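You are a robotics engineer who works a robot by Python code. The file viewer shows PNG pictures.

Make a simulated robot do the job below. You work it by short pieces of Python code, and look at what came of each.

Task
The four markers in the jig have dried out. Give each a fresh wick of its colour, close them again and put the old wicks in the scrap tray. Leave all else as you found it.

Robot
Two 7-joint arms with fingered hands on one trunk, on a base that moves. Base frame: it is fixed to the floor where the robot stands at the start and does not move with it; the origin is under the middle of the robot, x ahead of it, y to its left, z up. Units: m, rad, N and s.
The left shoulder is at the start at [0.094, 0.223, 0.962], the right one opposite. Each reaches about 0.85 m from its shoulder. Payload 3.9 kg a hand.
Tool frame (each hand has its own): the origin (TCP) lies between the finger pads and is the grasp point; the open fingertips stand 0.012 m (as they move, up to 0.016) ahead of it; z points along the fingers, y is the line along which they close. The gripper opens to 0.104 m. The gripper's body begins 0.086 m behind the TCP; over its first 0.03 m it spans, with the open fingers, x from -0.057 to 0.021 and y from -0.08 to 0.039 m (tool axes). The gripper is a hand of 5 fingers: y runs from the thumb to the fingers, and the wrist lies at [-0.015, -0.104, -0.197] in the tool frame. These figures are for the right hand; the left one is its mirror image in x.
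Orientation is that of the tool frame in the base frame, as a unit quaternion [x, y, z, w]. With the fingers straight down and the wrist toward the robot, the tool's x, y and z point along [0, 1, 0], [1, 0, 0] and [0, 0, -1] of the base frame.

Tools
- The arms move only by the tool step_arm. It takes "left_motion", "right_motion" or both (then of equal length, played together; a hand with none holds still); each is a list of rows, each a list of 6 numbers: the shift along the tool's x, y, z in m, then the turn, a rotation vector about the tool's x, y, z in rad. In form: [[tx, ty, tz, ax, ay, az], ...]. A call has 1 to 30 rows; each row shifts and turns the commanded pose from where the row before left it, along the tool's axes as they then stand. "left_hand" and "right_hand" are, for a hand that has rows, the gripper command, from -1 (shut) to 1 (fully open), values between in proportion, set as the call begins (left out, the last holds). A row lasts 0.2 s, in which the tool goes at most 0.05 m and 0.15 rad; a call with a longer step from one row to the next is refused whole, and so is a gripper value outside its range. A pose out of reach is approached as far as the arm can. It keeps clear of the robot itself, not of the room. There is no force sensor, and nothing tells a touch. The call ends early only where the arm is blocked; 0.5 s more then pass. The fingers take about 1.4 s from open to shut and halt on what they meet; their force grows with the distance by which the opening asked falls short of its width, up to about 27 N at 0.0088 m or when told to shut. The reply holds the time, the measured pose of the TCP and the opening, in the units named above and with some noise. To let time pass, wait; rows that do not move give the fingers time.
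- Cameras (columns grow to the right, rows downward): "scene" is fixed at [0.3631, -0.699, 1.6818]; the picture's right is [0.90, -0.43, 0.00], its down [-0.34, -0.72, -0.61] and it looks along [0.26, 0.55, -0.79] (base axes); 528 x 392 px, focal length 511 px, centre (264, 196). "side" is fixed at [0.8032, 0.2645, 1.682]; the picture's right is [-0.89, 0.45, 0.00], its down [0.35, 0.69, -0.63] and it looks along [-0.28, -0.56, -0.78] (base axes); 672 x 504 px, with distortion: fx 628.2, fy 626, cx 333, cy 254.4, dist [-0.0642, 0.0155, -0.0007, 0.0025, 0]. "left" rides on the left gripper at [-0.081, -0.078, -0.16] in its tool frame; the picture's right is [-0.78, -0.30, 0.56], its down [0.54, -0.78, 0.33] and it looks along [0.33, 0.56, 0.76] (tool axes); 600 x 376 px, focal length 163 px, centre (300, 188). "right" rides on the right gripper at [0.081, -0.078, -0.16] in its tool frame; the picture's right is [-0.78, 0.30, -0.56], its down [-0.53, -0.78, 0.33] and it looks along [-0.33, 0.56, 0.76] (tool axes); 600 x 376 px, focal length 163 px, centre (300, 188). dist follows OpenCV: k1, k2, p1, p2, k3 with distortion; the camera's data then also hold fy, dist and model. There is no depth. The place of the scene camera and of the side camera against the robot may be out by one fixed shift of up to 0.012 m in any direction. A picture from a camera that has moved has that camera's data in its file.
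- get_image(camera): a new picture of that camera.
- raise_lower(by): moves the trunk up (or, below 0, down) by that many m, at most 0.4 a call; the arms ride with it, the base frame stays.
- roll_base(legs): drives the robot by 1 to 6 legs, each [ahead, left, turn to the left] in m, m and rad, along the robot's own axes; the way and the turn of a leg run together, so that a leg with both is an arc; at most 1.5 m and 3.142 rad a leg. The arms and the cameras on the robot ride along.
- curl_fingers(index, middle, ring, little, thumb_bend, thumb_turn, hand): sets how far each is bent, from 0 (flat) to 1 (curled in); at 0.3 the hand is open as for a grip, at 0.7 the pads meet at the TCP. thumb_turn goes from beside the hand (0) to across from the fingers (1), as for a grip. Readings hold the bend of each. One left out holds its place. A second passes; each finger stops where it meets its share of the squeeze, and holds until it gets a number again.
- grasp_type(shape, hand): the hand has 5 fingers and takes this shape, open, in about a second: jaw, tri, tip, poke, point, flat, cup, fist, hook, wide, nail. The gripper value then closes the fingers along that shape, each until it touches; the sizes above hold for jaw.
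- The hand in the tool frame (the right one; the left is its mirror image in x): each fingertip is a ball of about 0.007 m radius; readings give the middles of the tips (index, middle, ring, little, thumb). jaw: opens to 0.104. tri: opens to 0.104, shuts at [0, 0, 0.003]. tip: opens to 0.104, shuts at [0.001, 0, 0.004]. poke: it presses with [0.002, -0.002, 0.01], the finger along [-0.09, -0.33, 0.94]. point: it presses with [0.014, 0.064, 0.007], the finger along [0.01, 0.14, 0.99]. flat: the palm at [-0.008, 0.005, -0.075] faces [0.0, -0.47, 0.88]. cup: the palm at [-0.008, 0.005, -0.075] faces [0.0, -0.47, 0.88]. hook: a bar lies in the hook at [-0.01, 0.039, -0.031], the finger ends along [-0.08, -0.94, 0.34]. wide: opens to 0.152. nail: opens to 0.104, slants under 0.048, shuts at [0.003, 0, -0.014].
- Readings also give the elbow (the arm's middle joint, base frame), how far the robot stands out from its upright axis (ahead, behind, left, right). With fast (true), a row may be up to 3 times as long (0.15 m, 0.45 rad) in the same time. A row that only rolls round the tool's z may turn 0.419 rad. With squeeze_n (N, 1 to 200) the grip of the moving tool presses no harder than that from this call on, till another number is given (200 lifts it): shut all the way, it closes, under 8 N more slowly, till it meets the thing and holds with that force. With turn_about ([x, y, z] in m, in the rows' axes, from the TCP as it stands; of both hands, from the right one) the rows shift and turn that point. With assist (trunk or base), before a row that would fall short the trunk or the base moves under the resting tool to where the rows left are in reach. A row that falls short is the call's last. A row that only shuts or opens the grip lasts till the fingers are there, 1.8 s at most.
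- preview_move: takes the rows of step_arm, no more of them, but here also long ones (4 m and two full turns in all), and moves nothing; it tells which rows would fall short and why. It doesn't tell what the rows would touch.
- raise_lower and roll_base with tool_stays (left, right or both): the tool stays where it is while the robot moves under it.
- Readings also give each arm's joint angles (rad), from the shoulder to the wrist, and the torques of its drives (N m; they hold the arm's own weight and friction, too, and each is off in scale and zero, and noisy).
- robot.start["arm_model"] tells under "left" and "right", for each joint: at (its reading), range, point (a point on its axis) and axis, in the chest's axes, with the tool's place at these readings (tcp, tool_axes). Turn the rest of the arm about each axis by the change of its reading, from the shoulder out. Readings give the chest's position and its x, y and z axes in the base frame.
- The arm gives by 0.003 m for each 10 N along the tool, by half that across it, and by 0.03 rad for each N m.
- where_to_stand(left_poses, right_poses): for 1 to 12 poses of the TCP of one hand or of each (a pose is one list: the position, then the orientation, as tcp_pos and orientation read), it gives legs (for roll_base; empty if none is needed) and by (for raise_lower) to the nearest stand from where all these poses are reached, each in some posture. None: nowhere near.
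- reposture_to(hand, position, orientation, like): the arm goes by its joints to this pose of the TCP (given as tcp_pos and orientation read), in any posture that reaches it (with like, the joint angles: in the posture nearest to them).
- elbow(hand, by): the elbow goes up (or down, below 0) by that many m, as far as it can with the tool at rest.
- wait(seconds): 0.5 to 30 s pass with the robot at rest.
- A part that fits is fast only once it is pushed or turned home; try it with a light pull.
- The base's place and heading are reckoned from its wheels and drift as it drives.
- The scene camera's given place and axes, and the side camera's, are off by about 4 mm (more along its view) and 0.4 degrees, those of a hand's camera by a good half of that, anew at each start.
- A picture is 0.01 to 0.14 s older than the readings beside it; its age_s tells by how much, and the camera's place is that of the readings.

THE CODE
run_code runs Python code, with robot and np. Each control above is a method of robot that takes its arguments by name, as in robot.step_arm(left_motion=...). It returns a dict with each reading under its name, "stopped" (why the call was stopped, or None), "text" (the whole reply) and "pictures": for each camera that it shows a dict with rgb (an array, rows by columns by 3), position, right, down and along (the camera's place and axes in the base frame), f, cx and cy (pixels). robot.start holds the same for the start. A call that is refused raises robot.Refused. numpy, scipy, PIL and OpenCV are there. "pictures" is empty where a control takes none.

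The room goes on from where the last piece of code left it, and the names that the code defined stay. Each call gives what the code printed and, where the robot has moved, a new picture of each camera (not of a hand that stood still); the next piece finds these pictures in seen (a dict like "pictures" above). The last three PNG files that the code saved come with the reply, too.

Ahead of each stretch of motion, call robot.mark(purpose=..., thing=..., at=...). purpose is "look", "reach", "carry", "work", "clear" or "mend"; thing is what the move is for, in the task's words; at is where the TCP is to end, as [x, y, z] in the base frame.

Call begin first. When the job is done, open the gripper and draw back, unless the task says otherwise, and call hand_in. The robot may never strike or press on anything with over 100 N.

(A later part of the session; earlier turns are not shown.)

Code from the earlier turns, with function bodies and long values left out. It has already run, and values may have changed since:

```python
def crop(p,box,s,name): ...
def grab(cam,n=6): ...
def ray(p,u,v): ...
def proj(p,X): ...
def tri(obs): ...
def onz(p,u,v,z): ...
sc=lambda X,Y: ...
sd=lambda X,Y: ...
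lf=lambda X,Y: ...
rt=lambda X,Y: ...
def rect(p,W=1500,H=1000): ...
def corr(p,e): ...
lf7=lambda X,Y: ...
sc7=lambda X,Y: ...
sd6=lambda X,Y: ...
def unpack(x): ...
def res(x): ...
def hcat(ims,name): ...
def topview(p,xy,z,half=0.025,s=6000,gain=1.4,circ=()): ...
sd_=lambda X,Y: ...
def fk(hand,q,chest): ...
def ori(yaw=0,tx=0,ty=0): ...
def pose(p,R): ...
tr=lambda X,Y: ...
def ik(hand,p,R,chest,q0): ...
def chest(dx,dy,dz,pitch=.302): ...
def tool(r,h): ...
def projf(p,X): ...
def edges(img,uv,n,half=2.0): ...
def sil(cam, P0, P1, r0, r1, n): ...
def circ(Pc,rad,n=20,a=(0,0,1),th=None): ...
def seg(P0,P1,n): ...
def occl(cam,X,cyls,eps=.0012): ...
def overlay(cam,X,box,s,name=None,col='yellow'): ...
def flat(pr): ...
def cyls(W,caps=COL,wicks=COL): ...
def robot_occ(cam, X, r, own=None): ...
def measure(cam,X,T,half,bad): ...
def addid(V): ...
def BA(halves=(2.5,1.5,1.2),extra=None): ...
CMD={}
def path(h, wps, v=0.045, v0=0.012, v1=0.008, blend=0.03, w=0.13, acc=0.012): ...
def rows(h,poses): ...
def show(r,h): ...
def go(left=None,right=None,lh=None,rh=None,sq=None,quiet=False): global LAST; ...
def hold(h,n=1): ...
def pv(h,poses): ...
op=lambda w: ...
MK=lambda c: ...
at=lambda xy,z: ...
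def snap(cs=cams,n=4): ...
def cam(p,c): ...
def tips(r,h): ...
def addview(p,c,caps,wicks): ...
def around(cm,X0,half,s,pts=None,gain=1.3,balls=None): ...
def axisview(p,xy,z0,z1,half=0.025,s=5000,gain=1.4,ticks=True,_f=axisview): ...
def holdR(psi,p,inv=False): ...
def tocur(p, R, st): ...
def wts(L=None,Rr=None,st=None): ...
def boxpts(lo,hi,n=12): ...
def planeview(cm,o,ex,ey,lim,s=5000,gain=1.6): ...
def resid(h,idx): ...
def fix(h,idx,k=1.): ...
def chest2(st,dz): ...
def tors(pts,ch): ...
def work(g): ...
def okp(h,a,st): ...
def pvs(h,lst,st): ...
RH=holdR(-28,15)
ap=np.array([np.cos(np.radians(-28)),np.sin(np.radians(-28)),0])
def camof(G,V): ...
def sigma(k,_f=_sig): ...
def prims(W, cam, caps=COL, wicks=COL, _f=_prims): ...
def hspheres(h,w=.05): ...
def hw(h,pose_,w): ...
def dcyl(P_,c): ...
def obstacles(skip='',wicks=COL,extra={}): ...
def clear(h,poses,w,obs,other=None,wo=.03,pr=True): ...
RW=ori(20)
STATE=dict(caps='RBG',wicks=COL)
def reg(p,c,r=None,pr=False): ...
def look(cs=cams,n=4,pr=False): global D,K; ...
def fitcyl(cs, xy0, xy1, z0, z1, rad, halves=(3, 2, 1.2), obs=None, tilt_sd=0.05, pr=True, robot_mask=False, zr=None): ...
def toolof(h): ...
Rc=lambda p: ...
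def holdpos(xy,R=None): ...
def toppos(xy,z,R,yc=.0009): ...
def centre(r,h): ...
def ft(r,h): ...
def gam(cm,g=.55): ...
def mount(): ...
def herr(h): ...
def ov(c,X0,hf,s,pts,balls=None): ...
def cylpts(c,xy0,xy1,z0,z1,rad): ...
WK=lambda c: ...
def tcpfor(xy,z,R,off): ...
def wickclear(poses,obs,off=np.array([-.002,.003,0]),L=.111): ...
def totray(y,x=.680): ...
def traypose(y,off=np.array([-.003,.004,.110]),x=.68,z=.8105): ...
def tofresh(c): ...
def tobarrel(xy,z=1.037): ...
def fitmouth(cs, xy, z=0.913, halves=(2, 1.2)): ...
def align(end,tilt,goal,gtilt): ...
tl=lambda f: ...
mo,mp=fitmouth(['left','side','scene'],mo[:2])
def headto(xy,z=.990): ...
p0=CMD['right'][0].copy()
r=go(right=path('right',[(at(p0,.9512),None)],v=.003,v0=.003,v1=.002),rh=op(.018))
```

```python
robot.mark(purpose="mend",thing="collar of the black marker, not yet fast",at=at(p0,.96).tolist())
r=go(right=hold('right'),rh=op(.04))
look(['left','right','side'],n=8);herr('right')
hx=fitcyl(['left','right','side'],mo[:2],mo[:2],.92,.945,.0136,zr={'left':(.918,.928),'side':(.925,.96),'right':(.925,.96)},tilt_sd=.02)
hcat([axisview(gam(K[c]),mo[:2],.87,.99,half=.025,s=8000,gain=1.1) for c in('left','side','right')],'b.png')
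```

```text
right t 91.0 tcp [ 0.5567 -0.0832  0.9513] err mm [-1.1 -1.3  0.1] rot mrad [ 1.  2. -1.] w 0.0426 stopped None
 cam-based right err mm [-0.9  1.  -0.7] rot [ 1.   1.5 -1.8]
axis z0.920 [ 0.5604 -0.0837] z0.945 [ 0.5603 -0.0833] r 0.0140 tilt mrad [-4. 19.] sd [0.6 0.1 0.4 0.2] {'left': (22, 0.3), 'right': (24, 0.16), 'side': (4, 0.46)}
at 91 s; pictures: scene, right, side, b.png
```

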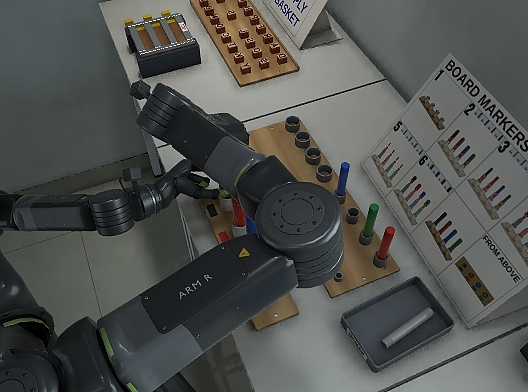

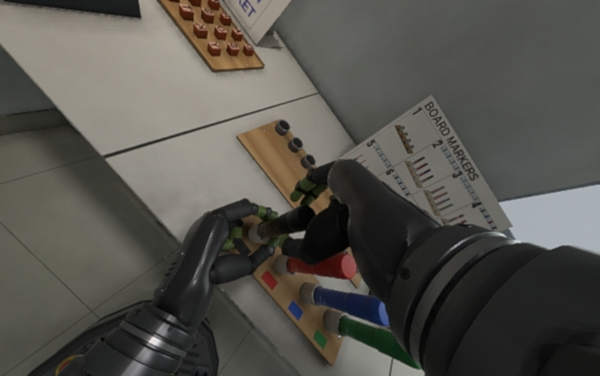

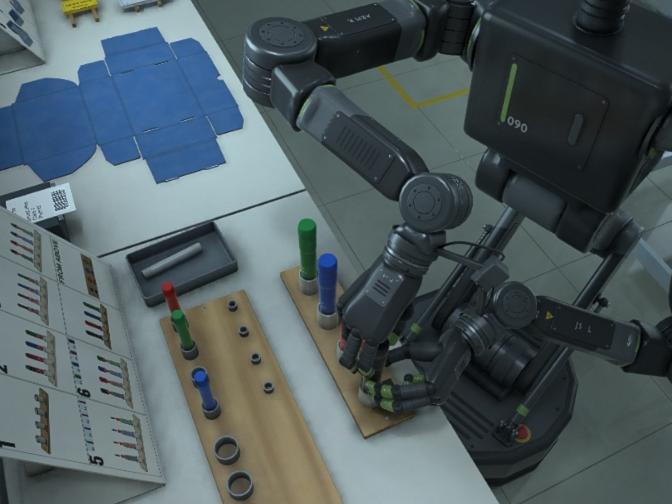

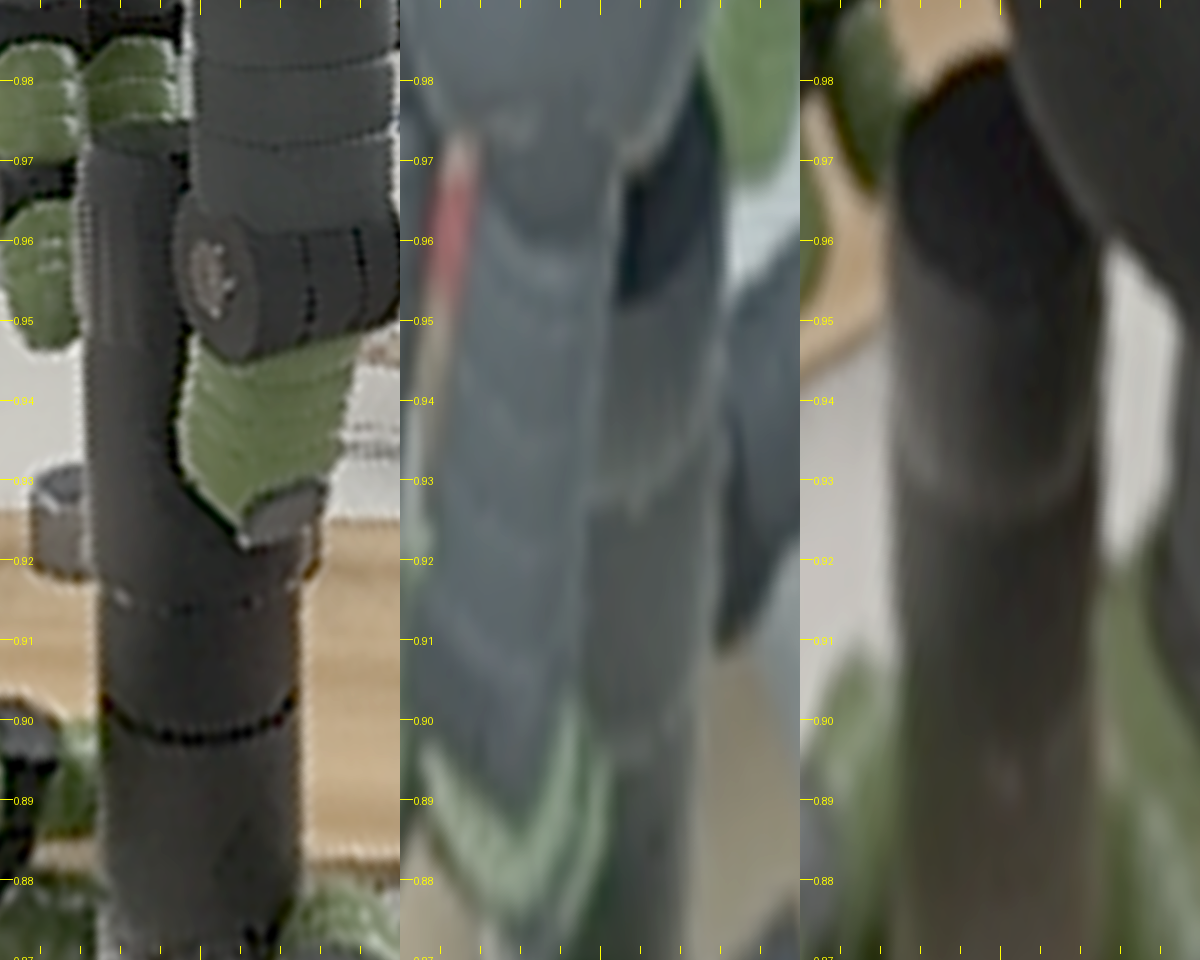

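```python
p0=np.array([.5574,-.0833,.961])
r=go(right=path('right',[(p0,RW)],v=.008))
r=go(right=hold('right'),rh=op(.0185));ft(r,'right')
r=go(right=path('right',[(at(p0,.996),RW)],v=.012,v0=.004));ft(r,'right')
look(['left','right','side'],n=6);herr('right')
hx=fitcyl(['left','right','side'],mo[:2],mo[:2],.956,.982,.0136,zr={'right':(.955,.968),'side':(.955,.968)},tilt_sd=.03)
hc=fitcyl(['left','right','side'],hx(.945),hx(.945),.94,.95,.0125,tilt_sd=.01)
hcat([axisview(gam(K[c]),mo[:2],.88,1.02,half=.025,s=7000,gain=1.1) for c in('left','right','side')],'b.png')
```

```text
right t 91.9 tcp [ 0.5571 -0.0832  0.9617] err mm [-0.3  0.1  0.7] rot mrad [ 1.  2. -1.] w 0.0426 stopped None
right t 93.5 tcp [ 0.557  -0.083   0.9615] err mm [-0.4  0.3  0.5] rot mrad [ 1.  2. -1.] w 0.0212 stopped None
right tips mm [[8.9, 17.0, 3.1], [-9.5, 17.2, 4.2], [1.1, -17.4, 2.5]] w 0.0212 circle (array([-0.5,  1. ]), 18.5) tq [16.68, 0.16, 6.23, 0.16, -1.14, -0.04, 0.02]
right t 94.8 tcp [ 0.556  -0.0826  0.9965] err mm [-1.4  0.7  0.5] rot mrad [ 1.  2. -1.] w 0.0218 stopped None
right tips mm [[6.9, 17.6, 4.0], [-7.7, 16.5, 3.8], [0.1, -18.5, 2.3]] w 0.0218 circle (array([0.9, 0. ]), 18.6) tq [16.69, -0.47, 6.28, -0.21, -1.16, -0.1, -0.01]
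 cam-based right err mm [-0.8  0.8 -0.9] rot [ 1.3  1.5 -2. ]
axis z0.956 [ 0.5582 -0.0827] z0.982 [ 0.5582 -0.0819] r 0.0137 tilt mrad [-2. 31.] sd [0.2 0.1 0.6 0.2] {'left': (24, 0.13), 'right': (18, 0.1), 'side': (15, 0.11)}
axis z0.940 [ 0.5586 -0.0828] z0.950 [ 0.5586 -0.0828] r 0.0127 tilt mrad [0. 2.] sd [0.2 0.1 0.2 0.1] {'left': (23, 0.11), 'right': (24, 0.15), 'side': (19, 0.22)}
at 95 s; pictures: scene, right, side, b.png
```

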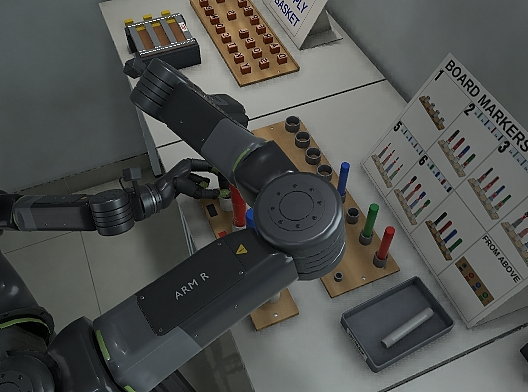

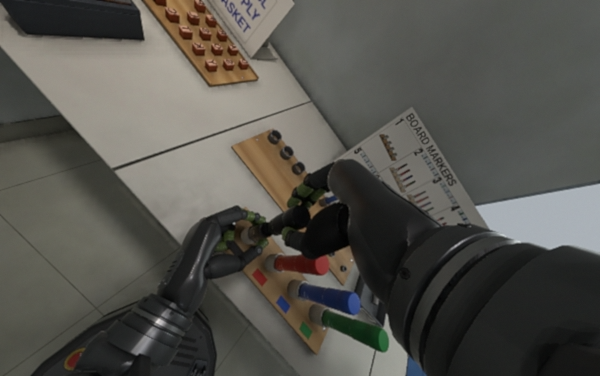

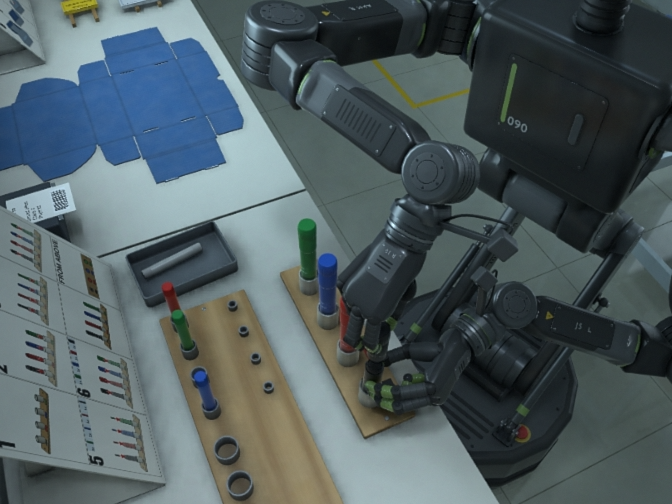

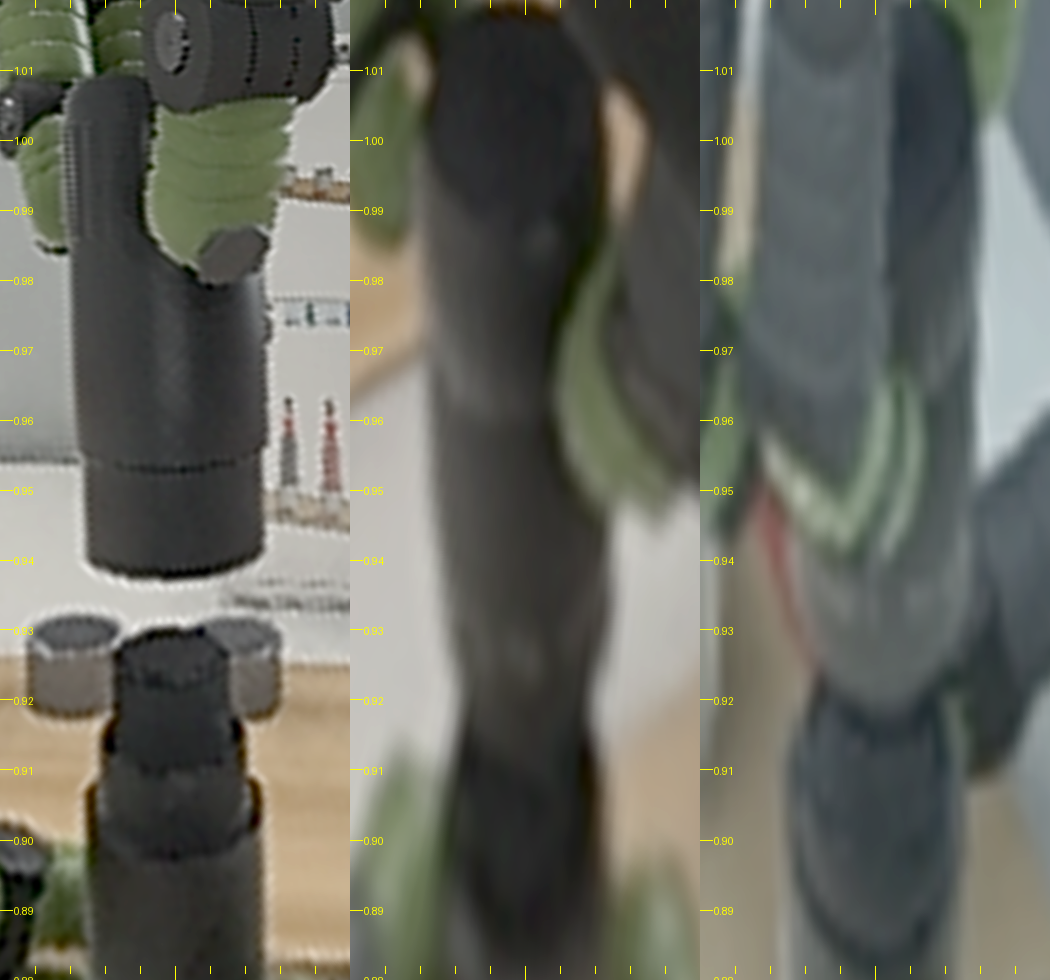

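```python
pa,Ra=align(at([.5587,-.083],.940),np.array([-.002,.028]),at([.5588,-.0826],.930),np.array([-.005,.002]))
robot.mark(purpose="work",thing="collar of the black marker, pressed home",at=at(pa,.951).tolist())
r=go(right=path('right',[(pa,Ra),(at(pa,.9605),Ra)],v=.005,v0=.003,v1=.003,blend=.003));ft(r,'right')
look(['left']);im0=axisview(gam(K['left']),mo[:2],.87,.99,half=.025,s=8000,gain=1.1)
r=go(right=path('right',[(at(pa,.951),None)],v=.003,v0=.002,v1=.003),rh=op(.0155));ft(r,'right');ft(r,'left')
look(['left','right','side'],n=8);herr('right')
hcat([im0]+[axisview(gam(K[c]),mo[:2],.87,.99,half=.025,s=8000,gain=1.1) for c in('left','side')],'b.png')
```

```text
right t 97.1 tcp [ 0.5563 -0.082   0.9605] err mm [-1.   2.4  0. ] rot mrad [ 2. -2.  1.] w 0.0218 stopped None
right tips mm [[9.2, 17.1, 4.2], [-8.6, 17.2, 4.0], [0.1, -18.5, 2.3]] w 0.0218 circle (array([0.2, 0.4]), 18.9) tq [16.21, -0.6, 6.18, 0.24, -1.1, -0.01, 0.0]
right t 98.4 tcp [ 0.5573 -0.0835  0.9576] err mm [-0.   0.9  6.6] rot mrad [ 8. -8. -4.] w 0.0208 stopped None
right tips mm [[9.1, 14.1, 3.4], [-9.2, 17.9, 2.7], [-0.3, -18.0, 1.8]] w 0.0208 circle (array([-3.3,  0.3]), 18.6) tq [11.42, -0.86, 2.61, 0.77, 0.85, 0.01, -0.15]
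left tips mm [[-8.8, 16.8, 3.9], [9.2, 16.1, 4.0], [-1.2, -20.3, 2.9]] w 0.0202 circle  tq [4.87, 0.18, 3.47, 5.23, -1.13, 0.52, -0.02]
 cam-based right err mm [-0.3  1.7  5.7] rot [ 6.  -8.6 -1.7]
at 98 s; pictures: scene, right, side, b.png
```

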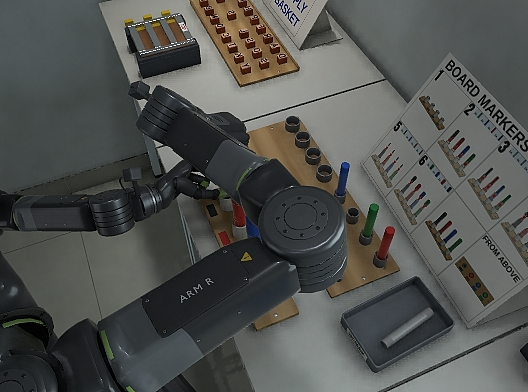

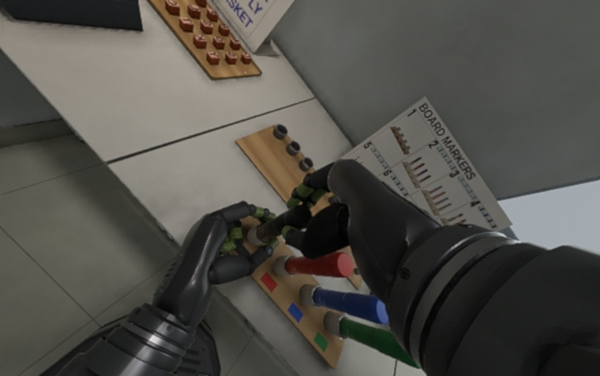

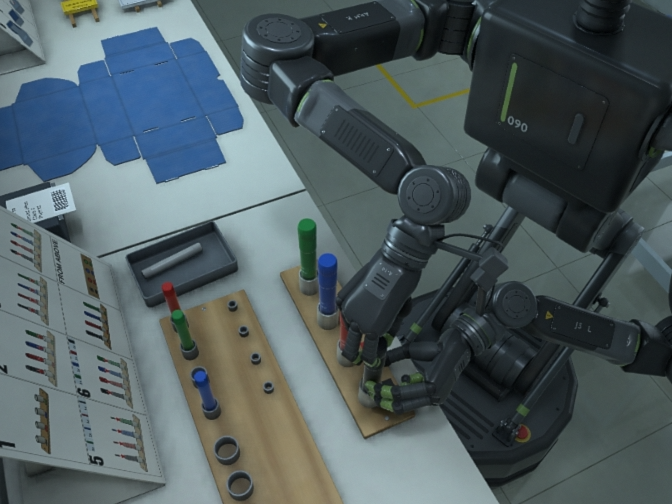

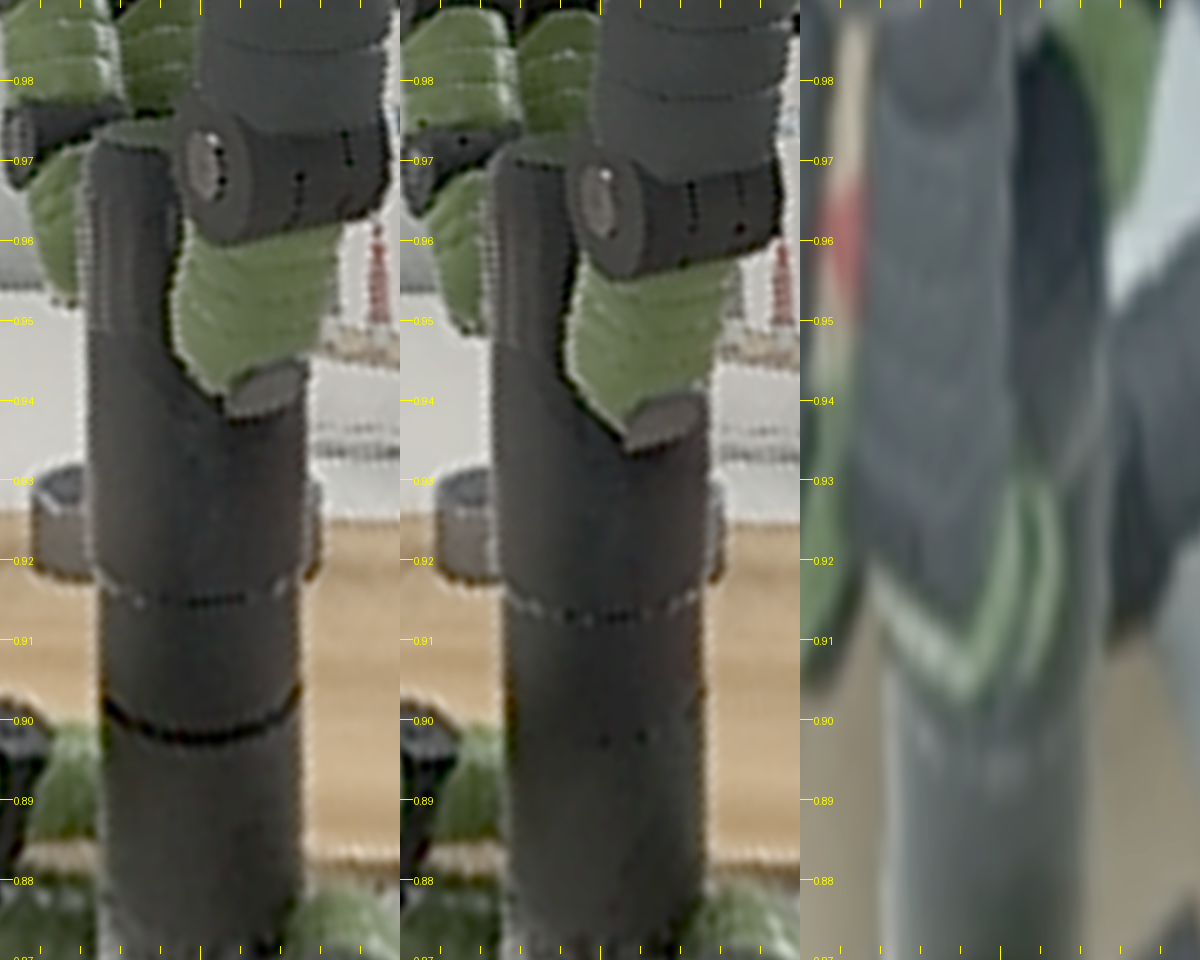

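```python
r=go(right=path('right',[(at(pa,.958),None)],v=.002,v0=.001,v1=.003),rh=op(.04))
look(['left','right','side'],n=8)
hcat([axisview(gam(K[c]),mo[:2],.87,.99,half=.025,s=8000,gain=1.1) for c in('left','side')]+[axisview(gam(K['left']),MK('R'),.87,.99,half=.025,s=8000,gain=1.1)],'b.png')
```

```text
right t 99.8 tcp [ 0.557  -0.0841  0.9568] err mm [-0.3  0.3 -1.2] rot mrad [ 2. -2.  1.] w 0.0411 stopped None
at 100 s; pictures: scene, right, side, b.png
```

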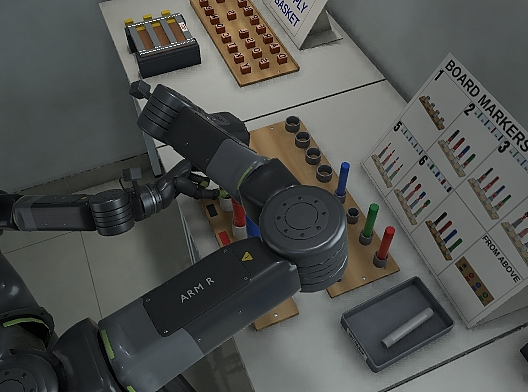

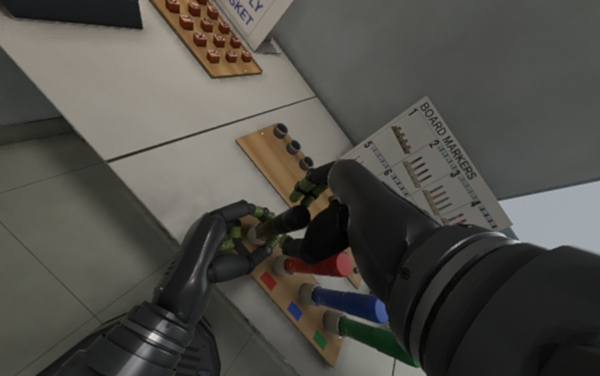

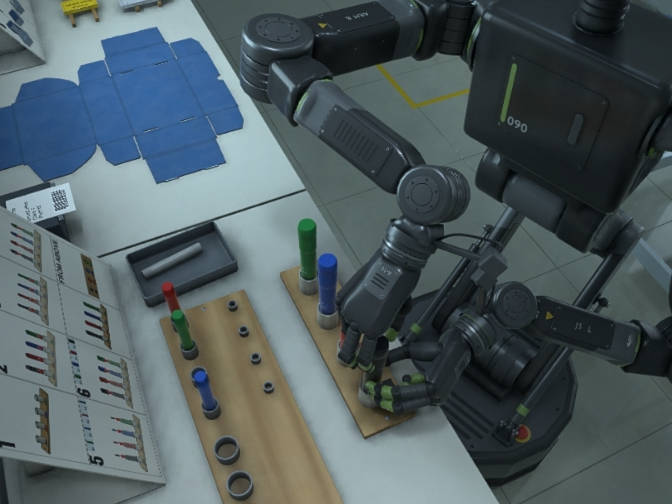

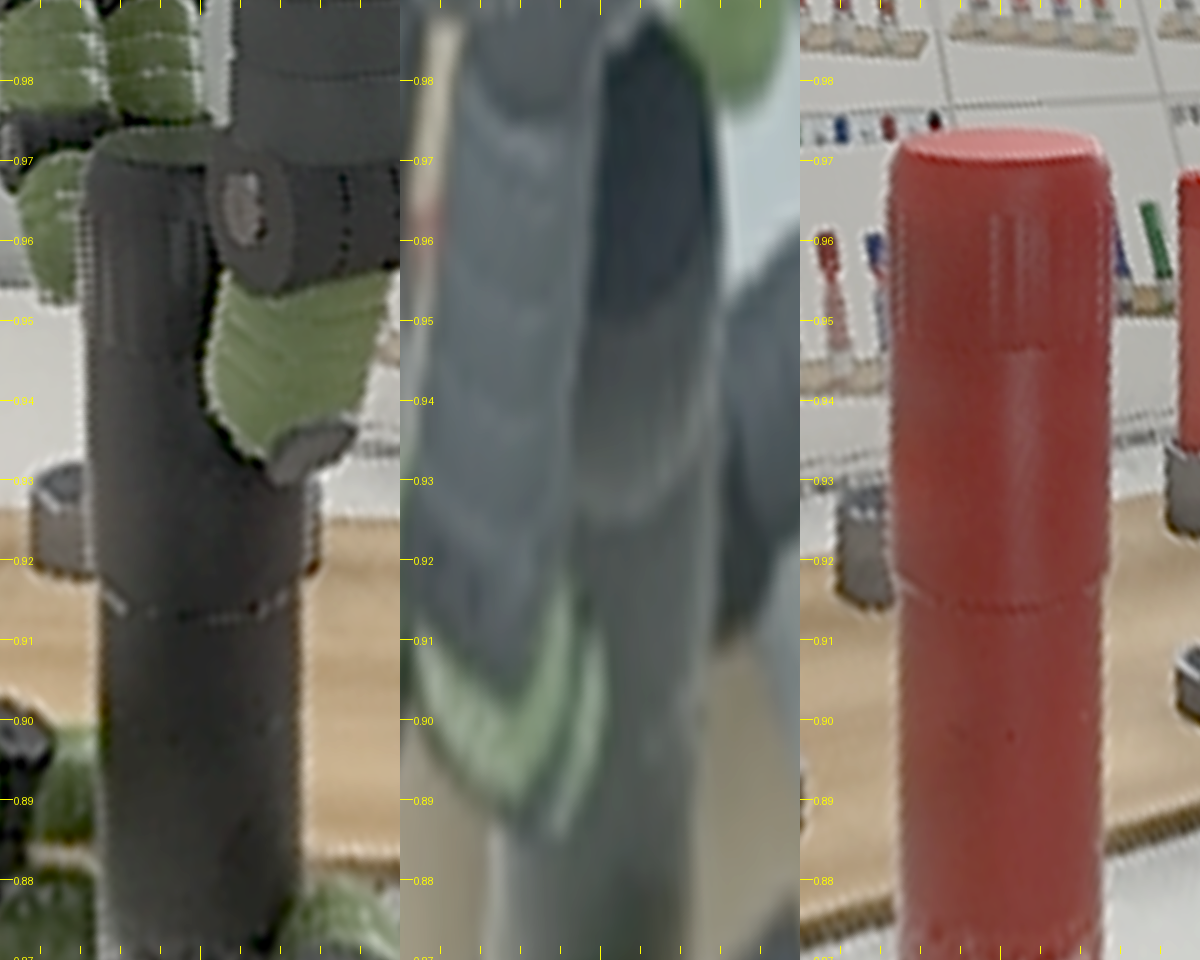

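```python
robot.mark(purpose="clear",thing="black marker",at=(CMD['left'][0]-.04*ap).tolist())
HOLD0=CMD['left'][0]-at(MK('K'),0)-.0005*ap
r=go(left=hold('left'),lh=op(.038))
OFFCAP=np.array([.0003,.0015,0]);BIAS=np.array([-.0006,.0008,0])
def nextmarker(c):
    pL=CMD['left'][0];pR=CMD['right'][0];tL=at(MK(c),0)+HOLD0;tR=tcpfor(MK(c),.992,RW,OFFCAP)-BIAS
    a=path('left',[(pL-.05*ap,RH),(tL-.05*ap,RH),(tL-.025*ap,RH)],v=.025,v0=.008,blend=.015,acc=.008)
    b=path('right',[(at(pR,1.005),RW),(at(tR,1.005),RW),(tR,RW)],v=.025,v0=.008,blend=.015,acc=.008)
    clear('left',a,.038,obstacles(wicks=STATE['wicks']),b,.044);clear('right',b,.044,obstacles(wicks=STATE['wicks']),a,.038)
    return a,b
a,b=nextmarker('R');pv('left',a)
robot.mark(purpose="reach",thing="barrel and cap of the red marker",at=(at(MK('R'),0)+HOLD0).tolist())
r=go(left=a,right=b,rh=op(.044))
STATE['caps']='RBG'
look(pr=True);eL=herr('left');eR=herr('right')
ax=fitcyl(['left','right','side'],MK('R'),MK('R'),.925,.962,.0138,obs=list(obstacles('R').values()),robot_mask=True,tilt_sd=.01)
hcat([axisview(gam(K['left']),MK(c),.80,.99,half=.025,s=5000,gain=1.1) for c in 'KRB']+[axisview(gam(K['side']),MK('K'),.80,.99,half=.025,s=5000,gain=1.1)],'b.png')
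```

```text
left t 101.3 tcp [ 0.5569 -0.0811  0.8773] err mm [-0.7  1.8  0.4] rot mrad [ 3.  4. -1.] w 0.0371 stopped None
left 7 rows; clearance mm [('markerK', 5, 0), ('markerR', 12, 6), ('sleeveK', 16, 0), ('sleeveR', 21, 6)]
right 7 rows; clearance mm [('markerK', 5, 0), ('markerR', 16, 6), ('markerB', 50, 6), ('hand', 66, 0)]
every row is in reach
left fingertips at the last pose, as now bent (base frame): [[0.55, -0.125, 0.885], [0.546, -0.123, 0.868], [0.476, -0.123, 0.867], [0.468, -0.12, 0.858], [0.522, -0.171, 0.876]]
left t 103.7 tcp [ 0.5331 -0.1452  0.8775] err mm [0.8 0.6 0.6] rot mrad [ 4.  2. -3.] w 0.0371 stopped None
right t 103.7 tcp [ 0.5565 -0.1596  0.992 ] err mm [-0.9  0.5  0. ] rot mrad [ 0.  0. -1.] w 0.0449 stopped None
reg left 135 [ 0.4  0.   0.  -1.6  0.4 -0.2] 0.24
reg right 111 [-0.1  0.   0.1  0.3  0.6 -0.3] 0.13
 cam-based left err mm [0.7 1.4 0.6] rot [ 3.4  0.4 -4. ]
 cam-based right err mm [-0.7 -0.5 -1.1] rot [-0.2  1.6 -2. ]
axis z0.925 [ 0.5583 -0.1586] z0.962 [ 0.5581 -0.1585] r 0.0137 tilt mrad [-5.  1.] sd [0.3 0.2 0.3 0.2] {'left': (24, 0.08), 'right': (16, 0.17), 'side': (12, 0.15)}
at 104 s; pictures: scene, right, left, side, b.png
```

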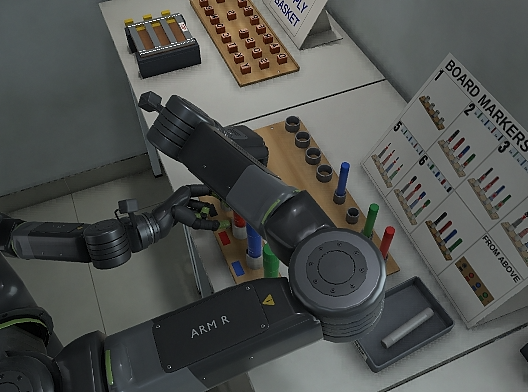

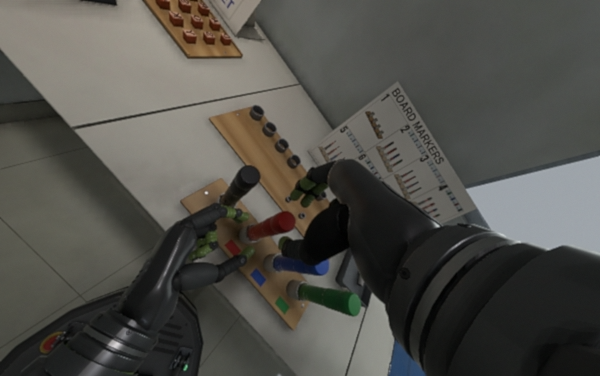

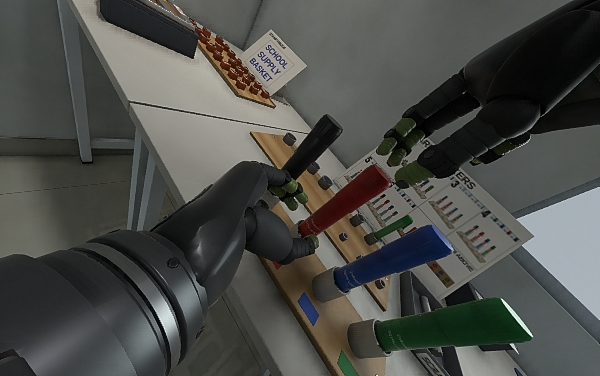

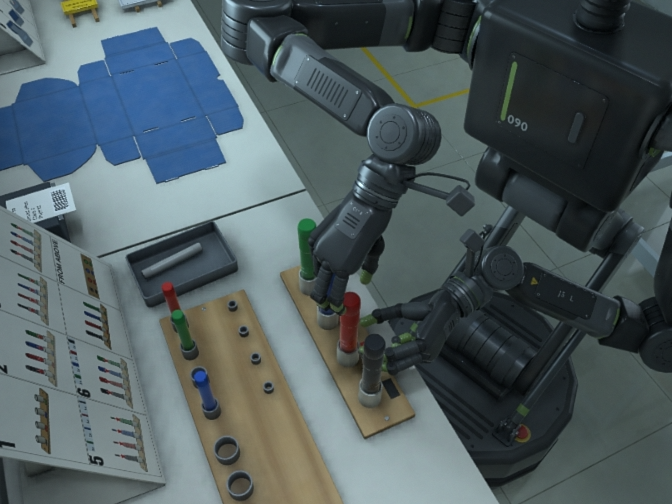

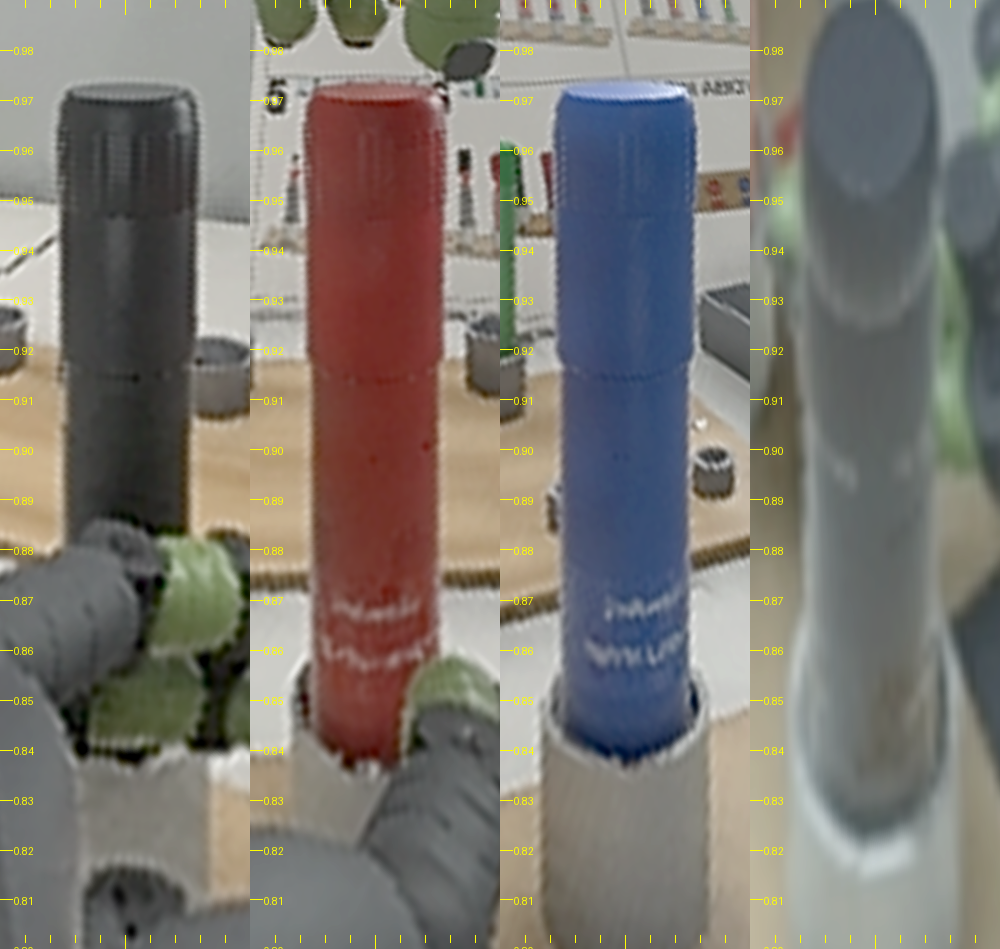

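```python
def takebarrel(c,eR):
    r=go(left=path('left',[(at(MK(c),0)+HOLD0,RH)],v=.012),right=path('right',[(tcpfor(MK(c),.960,RW,OFFCAP)-eR*[1,1,0],RW)],v=.015))
    r=go(left=hold('left'),lh=op(.018));ft(r,'left')
    STATE['caps']=STATE['caps'].replace(c,'')
    look(['left','right','side'],n=6);e=herr('right')
    ab=fitcyl(['left','right','side'],MK(c),MK(c),.888,.912,.0123,tilt_sd=.015)
    ax=fitcyl(['left','right','side'],MK(c),MK(c),.92,.96,.0137,zr={'left':(.918,.932),'side':(.925,.96),'right':(.925,.96)},tilt_sd=.015)
    hcat([axisview(gam(K[k]),MK(c),.86,1.0,half=.025,s=6000,gain=1.1) for k in('left','right','side')],'b.png')
    print('cap - aim mm',np.round((ax(.957)-(toolof('right')[0]+RW@OFFCAP)[:2])*1e3,1))
    return ax,e
STATE['caps']='KRBG'
ax,eR=takebarrel('R',np.array([-.0008,0,0]))
```

```text
left t 105.6 tcp [ 0.5523 -0.1587  0.8778] err mm [-2.1 -1.1  0.9] rot mrad [6. 1. 7.] w 0.0368 stopped None
right t 105.6 tcp [ 0.5577 -0.1607  0.959 ] err mm [ 0.1 -1.4 -1. ] rot mrad [ 0.  0. -1.] w 0.0449 stopped None
left t 107.0 tcp [ 0.5554 -0.1569  0.8766] err mm [ 1.   0.7 -0.3] rot mrad [ 4.  2. -3.] w 0.0207 stopped None
left tips mm [[-8.1, 17.3, 4.0], [8.8, 17.2, 3.5], [-0.1, -18.2, 2.3]] w 0.0207 circle  tq [5.31, -0.98, 3.08, 4.94, -1.22, 0.32, 0.13]
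 cam-based right err mm [ 1.1 -0.9 -1.8] rot [ 2.7  1.  -0.8]
axis z0.888 [ 0.5598 -0.1563] z0.912 [ 0.5597 -0.1561] r 0.0126 tilt mrad [-3. 12.] sd [0.2 0.2 0.3 0.2] {'left': (24, 0.25), 'right': (22, 0.18), 'side': (22, 0.2)}
axis z0.920 [ 0.5581 -0.1557] z0.960 [ 0.558 -0.154] r 0.0135 tilt mrad [-1. 41.] sd [0.4 0.1 0.3 0.2] {'left': (24, 0.35), 'right': (24, 0.14), 'side': (17, 0.57)}
cap - aim mm [-2.   5.2]
at 107 s; pictures: scene, right, left, side, b.png
```

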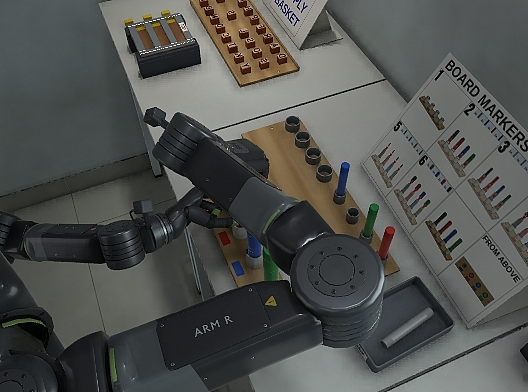

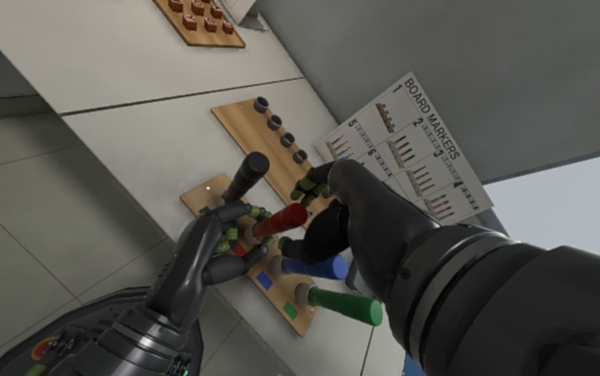

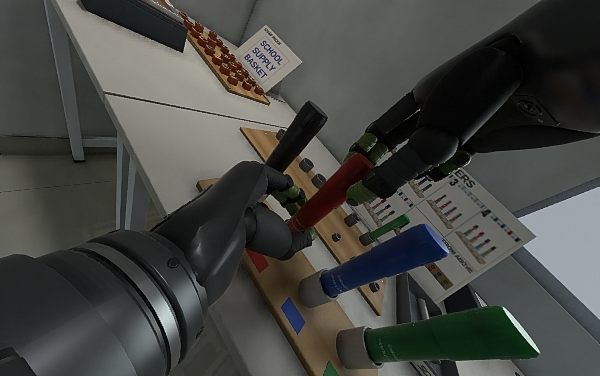

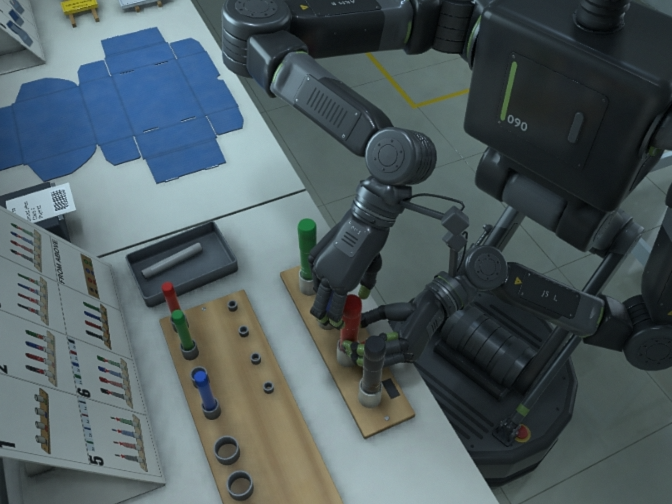

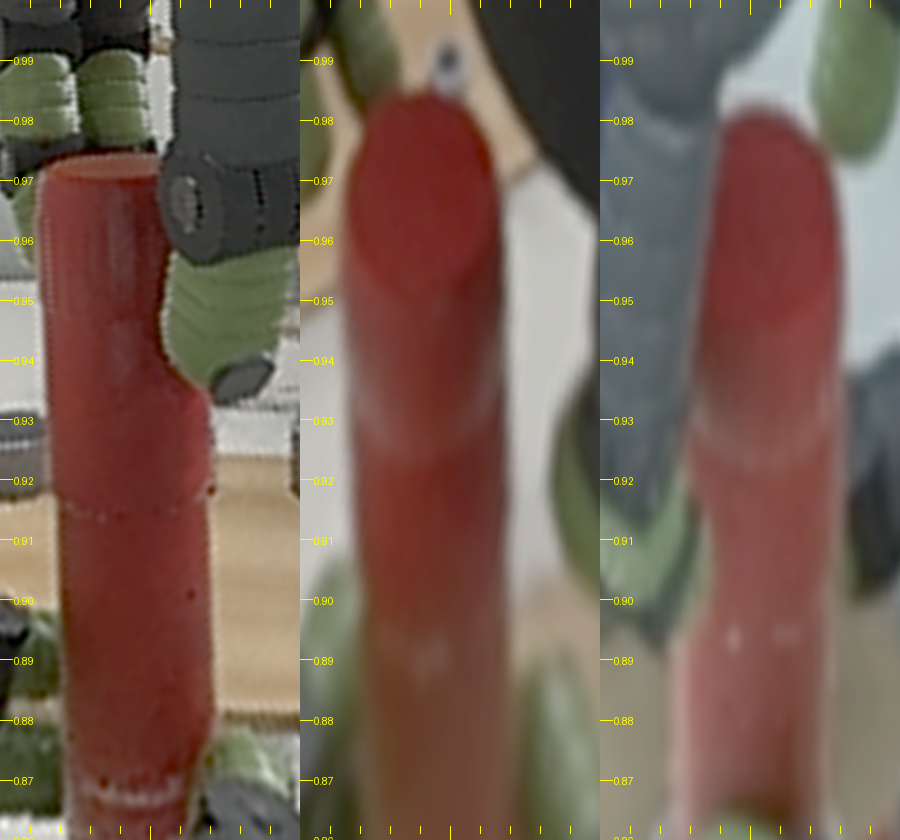

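```python
def remeasure(c):
    look(['left','right','side'],n=6);e=herr('right')
    ax=fitcyl(['left','right','side'],MK(c),MK(c),.92,.96,.0137,zr={'left':(.918,.932),'side':(.925,.96),'right':(.925,.96)},tilt_sd=.015)
    print('cap - aim mm',np.round((ax(.957)-(toolof('right')[0]+RW@OFFCAP)[:2])*1e3,1))
    return ax,e
r=go(left=path('left',[(CMD['left'][0]+[-.0007,-.0021,0],RH)]));ft(r,'left')
ax,eR=remeasure('R')
hcat([axisview(gam(K[k]),MK('R'),.86,1.0,half=.025,s=6000,gain=1.1) for k in('left','right','side')]+[axisview(gam(K[k]),MK('K'),.86,1.0,half=.025,s=6000,gain=1.1) for k in('left','right','side')],'b.png')
```

```text
left t 107.8 tcp [ 0.5544 -0.1584  0.8769] err mm [ 0.7  1.3 -0. ] rot mrad [ 4.  3. -3.] w 0.0216 stopped None
left tips mm [[-7.9, 17.8, 3.2], [8.4, 16.8, 4.2], [-0.1, -18.2, 2.3]] w 0.0216 circle  tq [4.22, -2.99, 2.23, 5.1, -1.04, 0.75, 0.15]
 cam-based right err mm [ 1.  -0.1 -1.7] rot [ 1.3  0.7 -1. ]
axis z0.920 [ 0.5561 -0.1565] z0.960 [ 0.5558 -0.1555] r 0.0135 tilt mrad [-6. 26.] sd [0.3 0.1 0.3 0.2] {'left': (24, 0.18), 'right': (24, 0.19), 'side': (20, 0.21)}
cap - aim mm [-4.  3.]
at 108 s; pictures: scene, side, b.png
```

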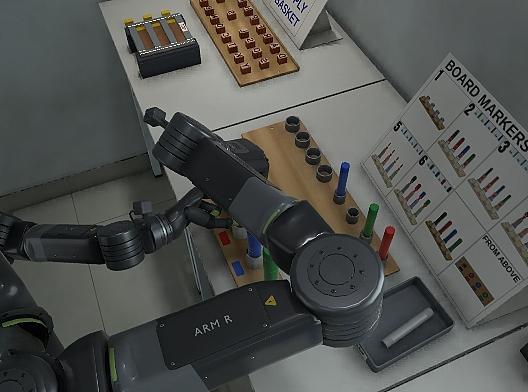

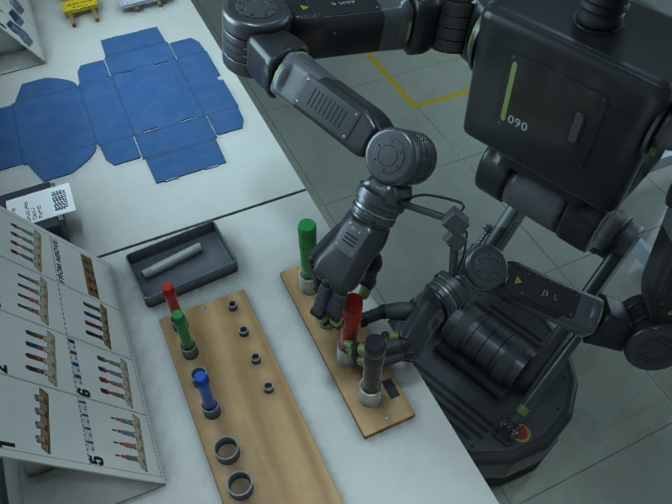

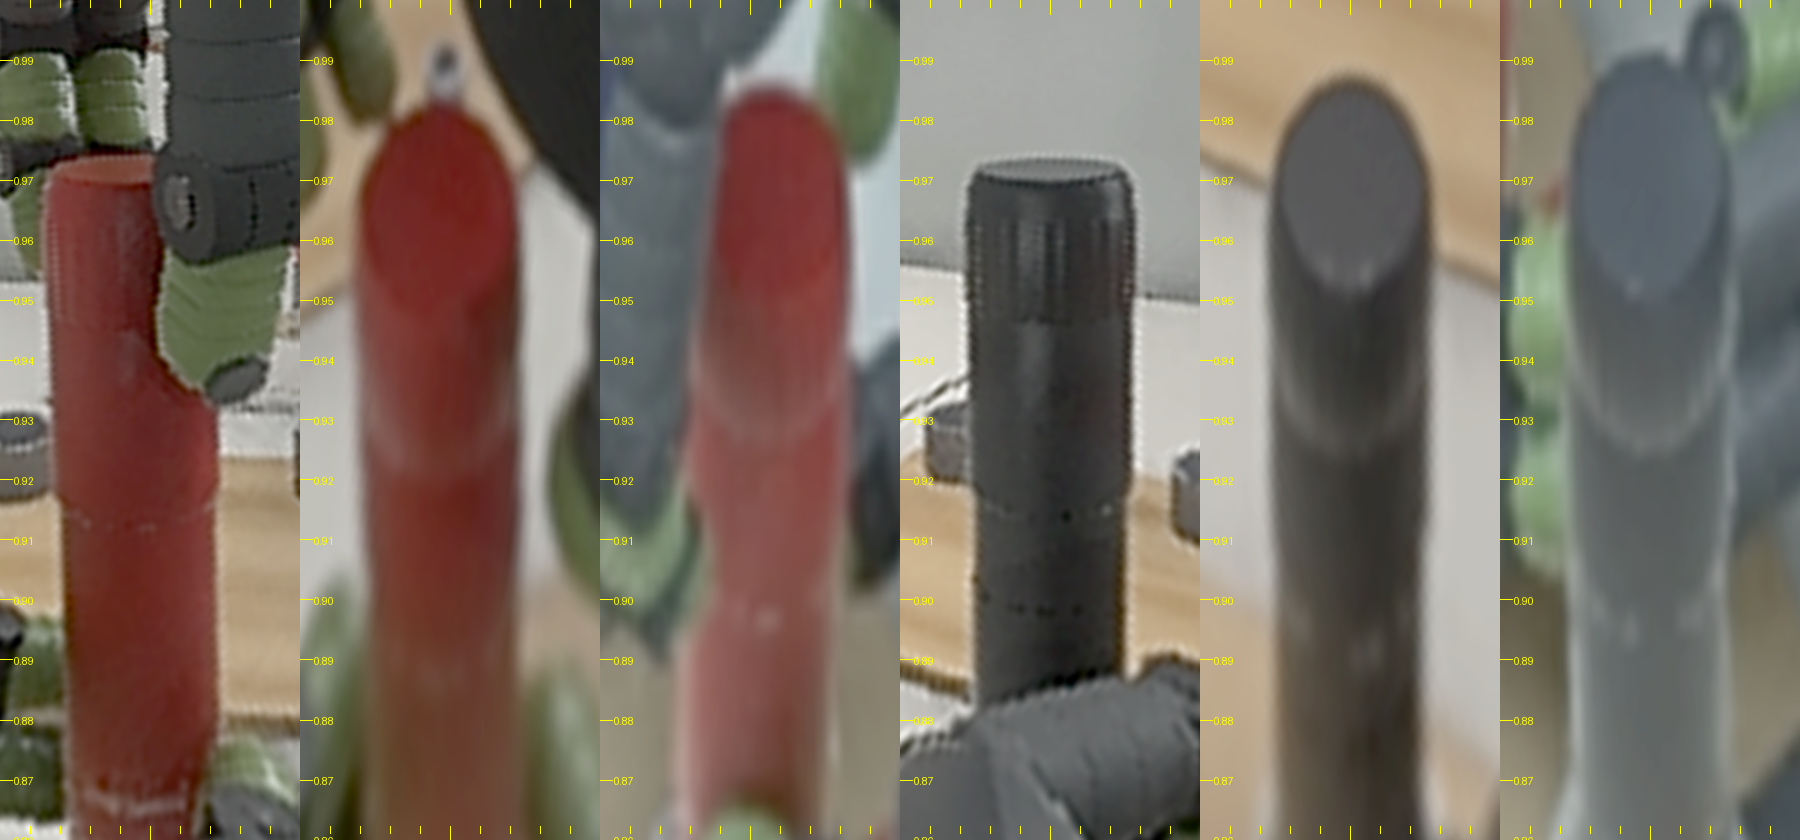

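```python
r=go(right=path('right',[(CMD['right'][0]+[-.0038,.0028,.0005],RW)]))
r=go(right=hold('right'),rh=op(.018));ft(r,'right')
robot.mark(purpose="work",thing="cap of the red marker",at=(CMD['right'][0]+[0,0,.012]).tolist())
r=go(right=path('right',[(CMD['right'][0]+[-.0002,.0002,.012],RW)],v=.004,v0=.003,v1=.004));ft(r,'right');ft(r,'left')
look(['left','right','side'])
hcat([axisview(gam(K[c]),ax(.93),.84,1.0,half=.03,s=6000,gain=1.1) for c in('left','right','side')],'b.png')
```

```text
right t 109.2 tcp [ 0.553  -0.1574  0.9602] err mm [-0.8 -0.9 -0.3] rot mrad [ 0.  0. -1.] w 0.0449 stopped None
right t 110.5 tcp [ 0.5529 -0.1575  0.9601] err mm [-0.9 -1.  -0.4] rot mrad [ 0.  0. -1.] w 0.023 stopped None
right tips mm [[8.4, 17.2, 3.7], [-8.4, 17.9, 2.6], [-0.2, -17.3, 1.5]] w 0.023 circle (array([-0.7,  1.1]), 18.4) tq [15.98, -1.28, 6.24, 0.24, -1.19, -0.11, 0.0]
right t 111.9 tcp [ 0.5524 -0.1558  0.9723] err mm [-1.2  0.5 -0.2] rot mrad [-1. -2. -1.] w 0.0231 stopped None
right tips mm [[8.7, 18.0, 2.7], [-8.7, 18.5, 4.1], [-0.2, -17.3, 1.5]] w 0.0231 circle (array([-0.5,  1.5]), 18.8) tq [15.02, -0.04, 6.02, 0.08, -1.03, -0.11, -0.02]
left tips mm [[-9.7, 18.7, 4.4], [9.3, 17.6, 3.8], [-0.2, -17.4, 2.8]] w 0.0216 circle  tq [5.06, -2.98, 2.38, 4.77, -0.88, 0.6, -0.04]
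at 112 s; pictures: scene, right, side, b.png
```

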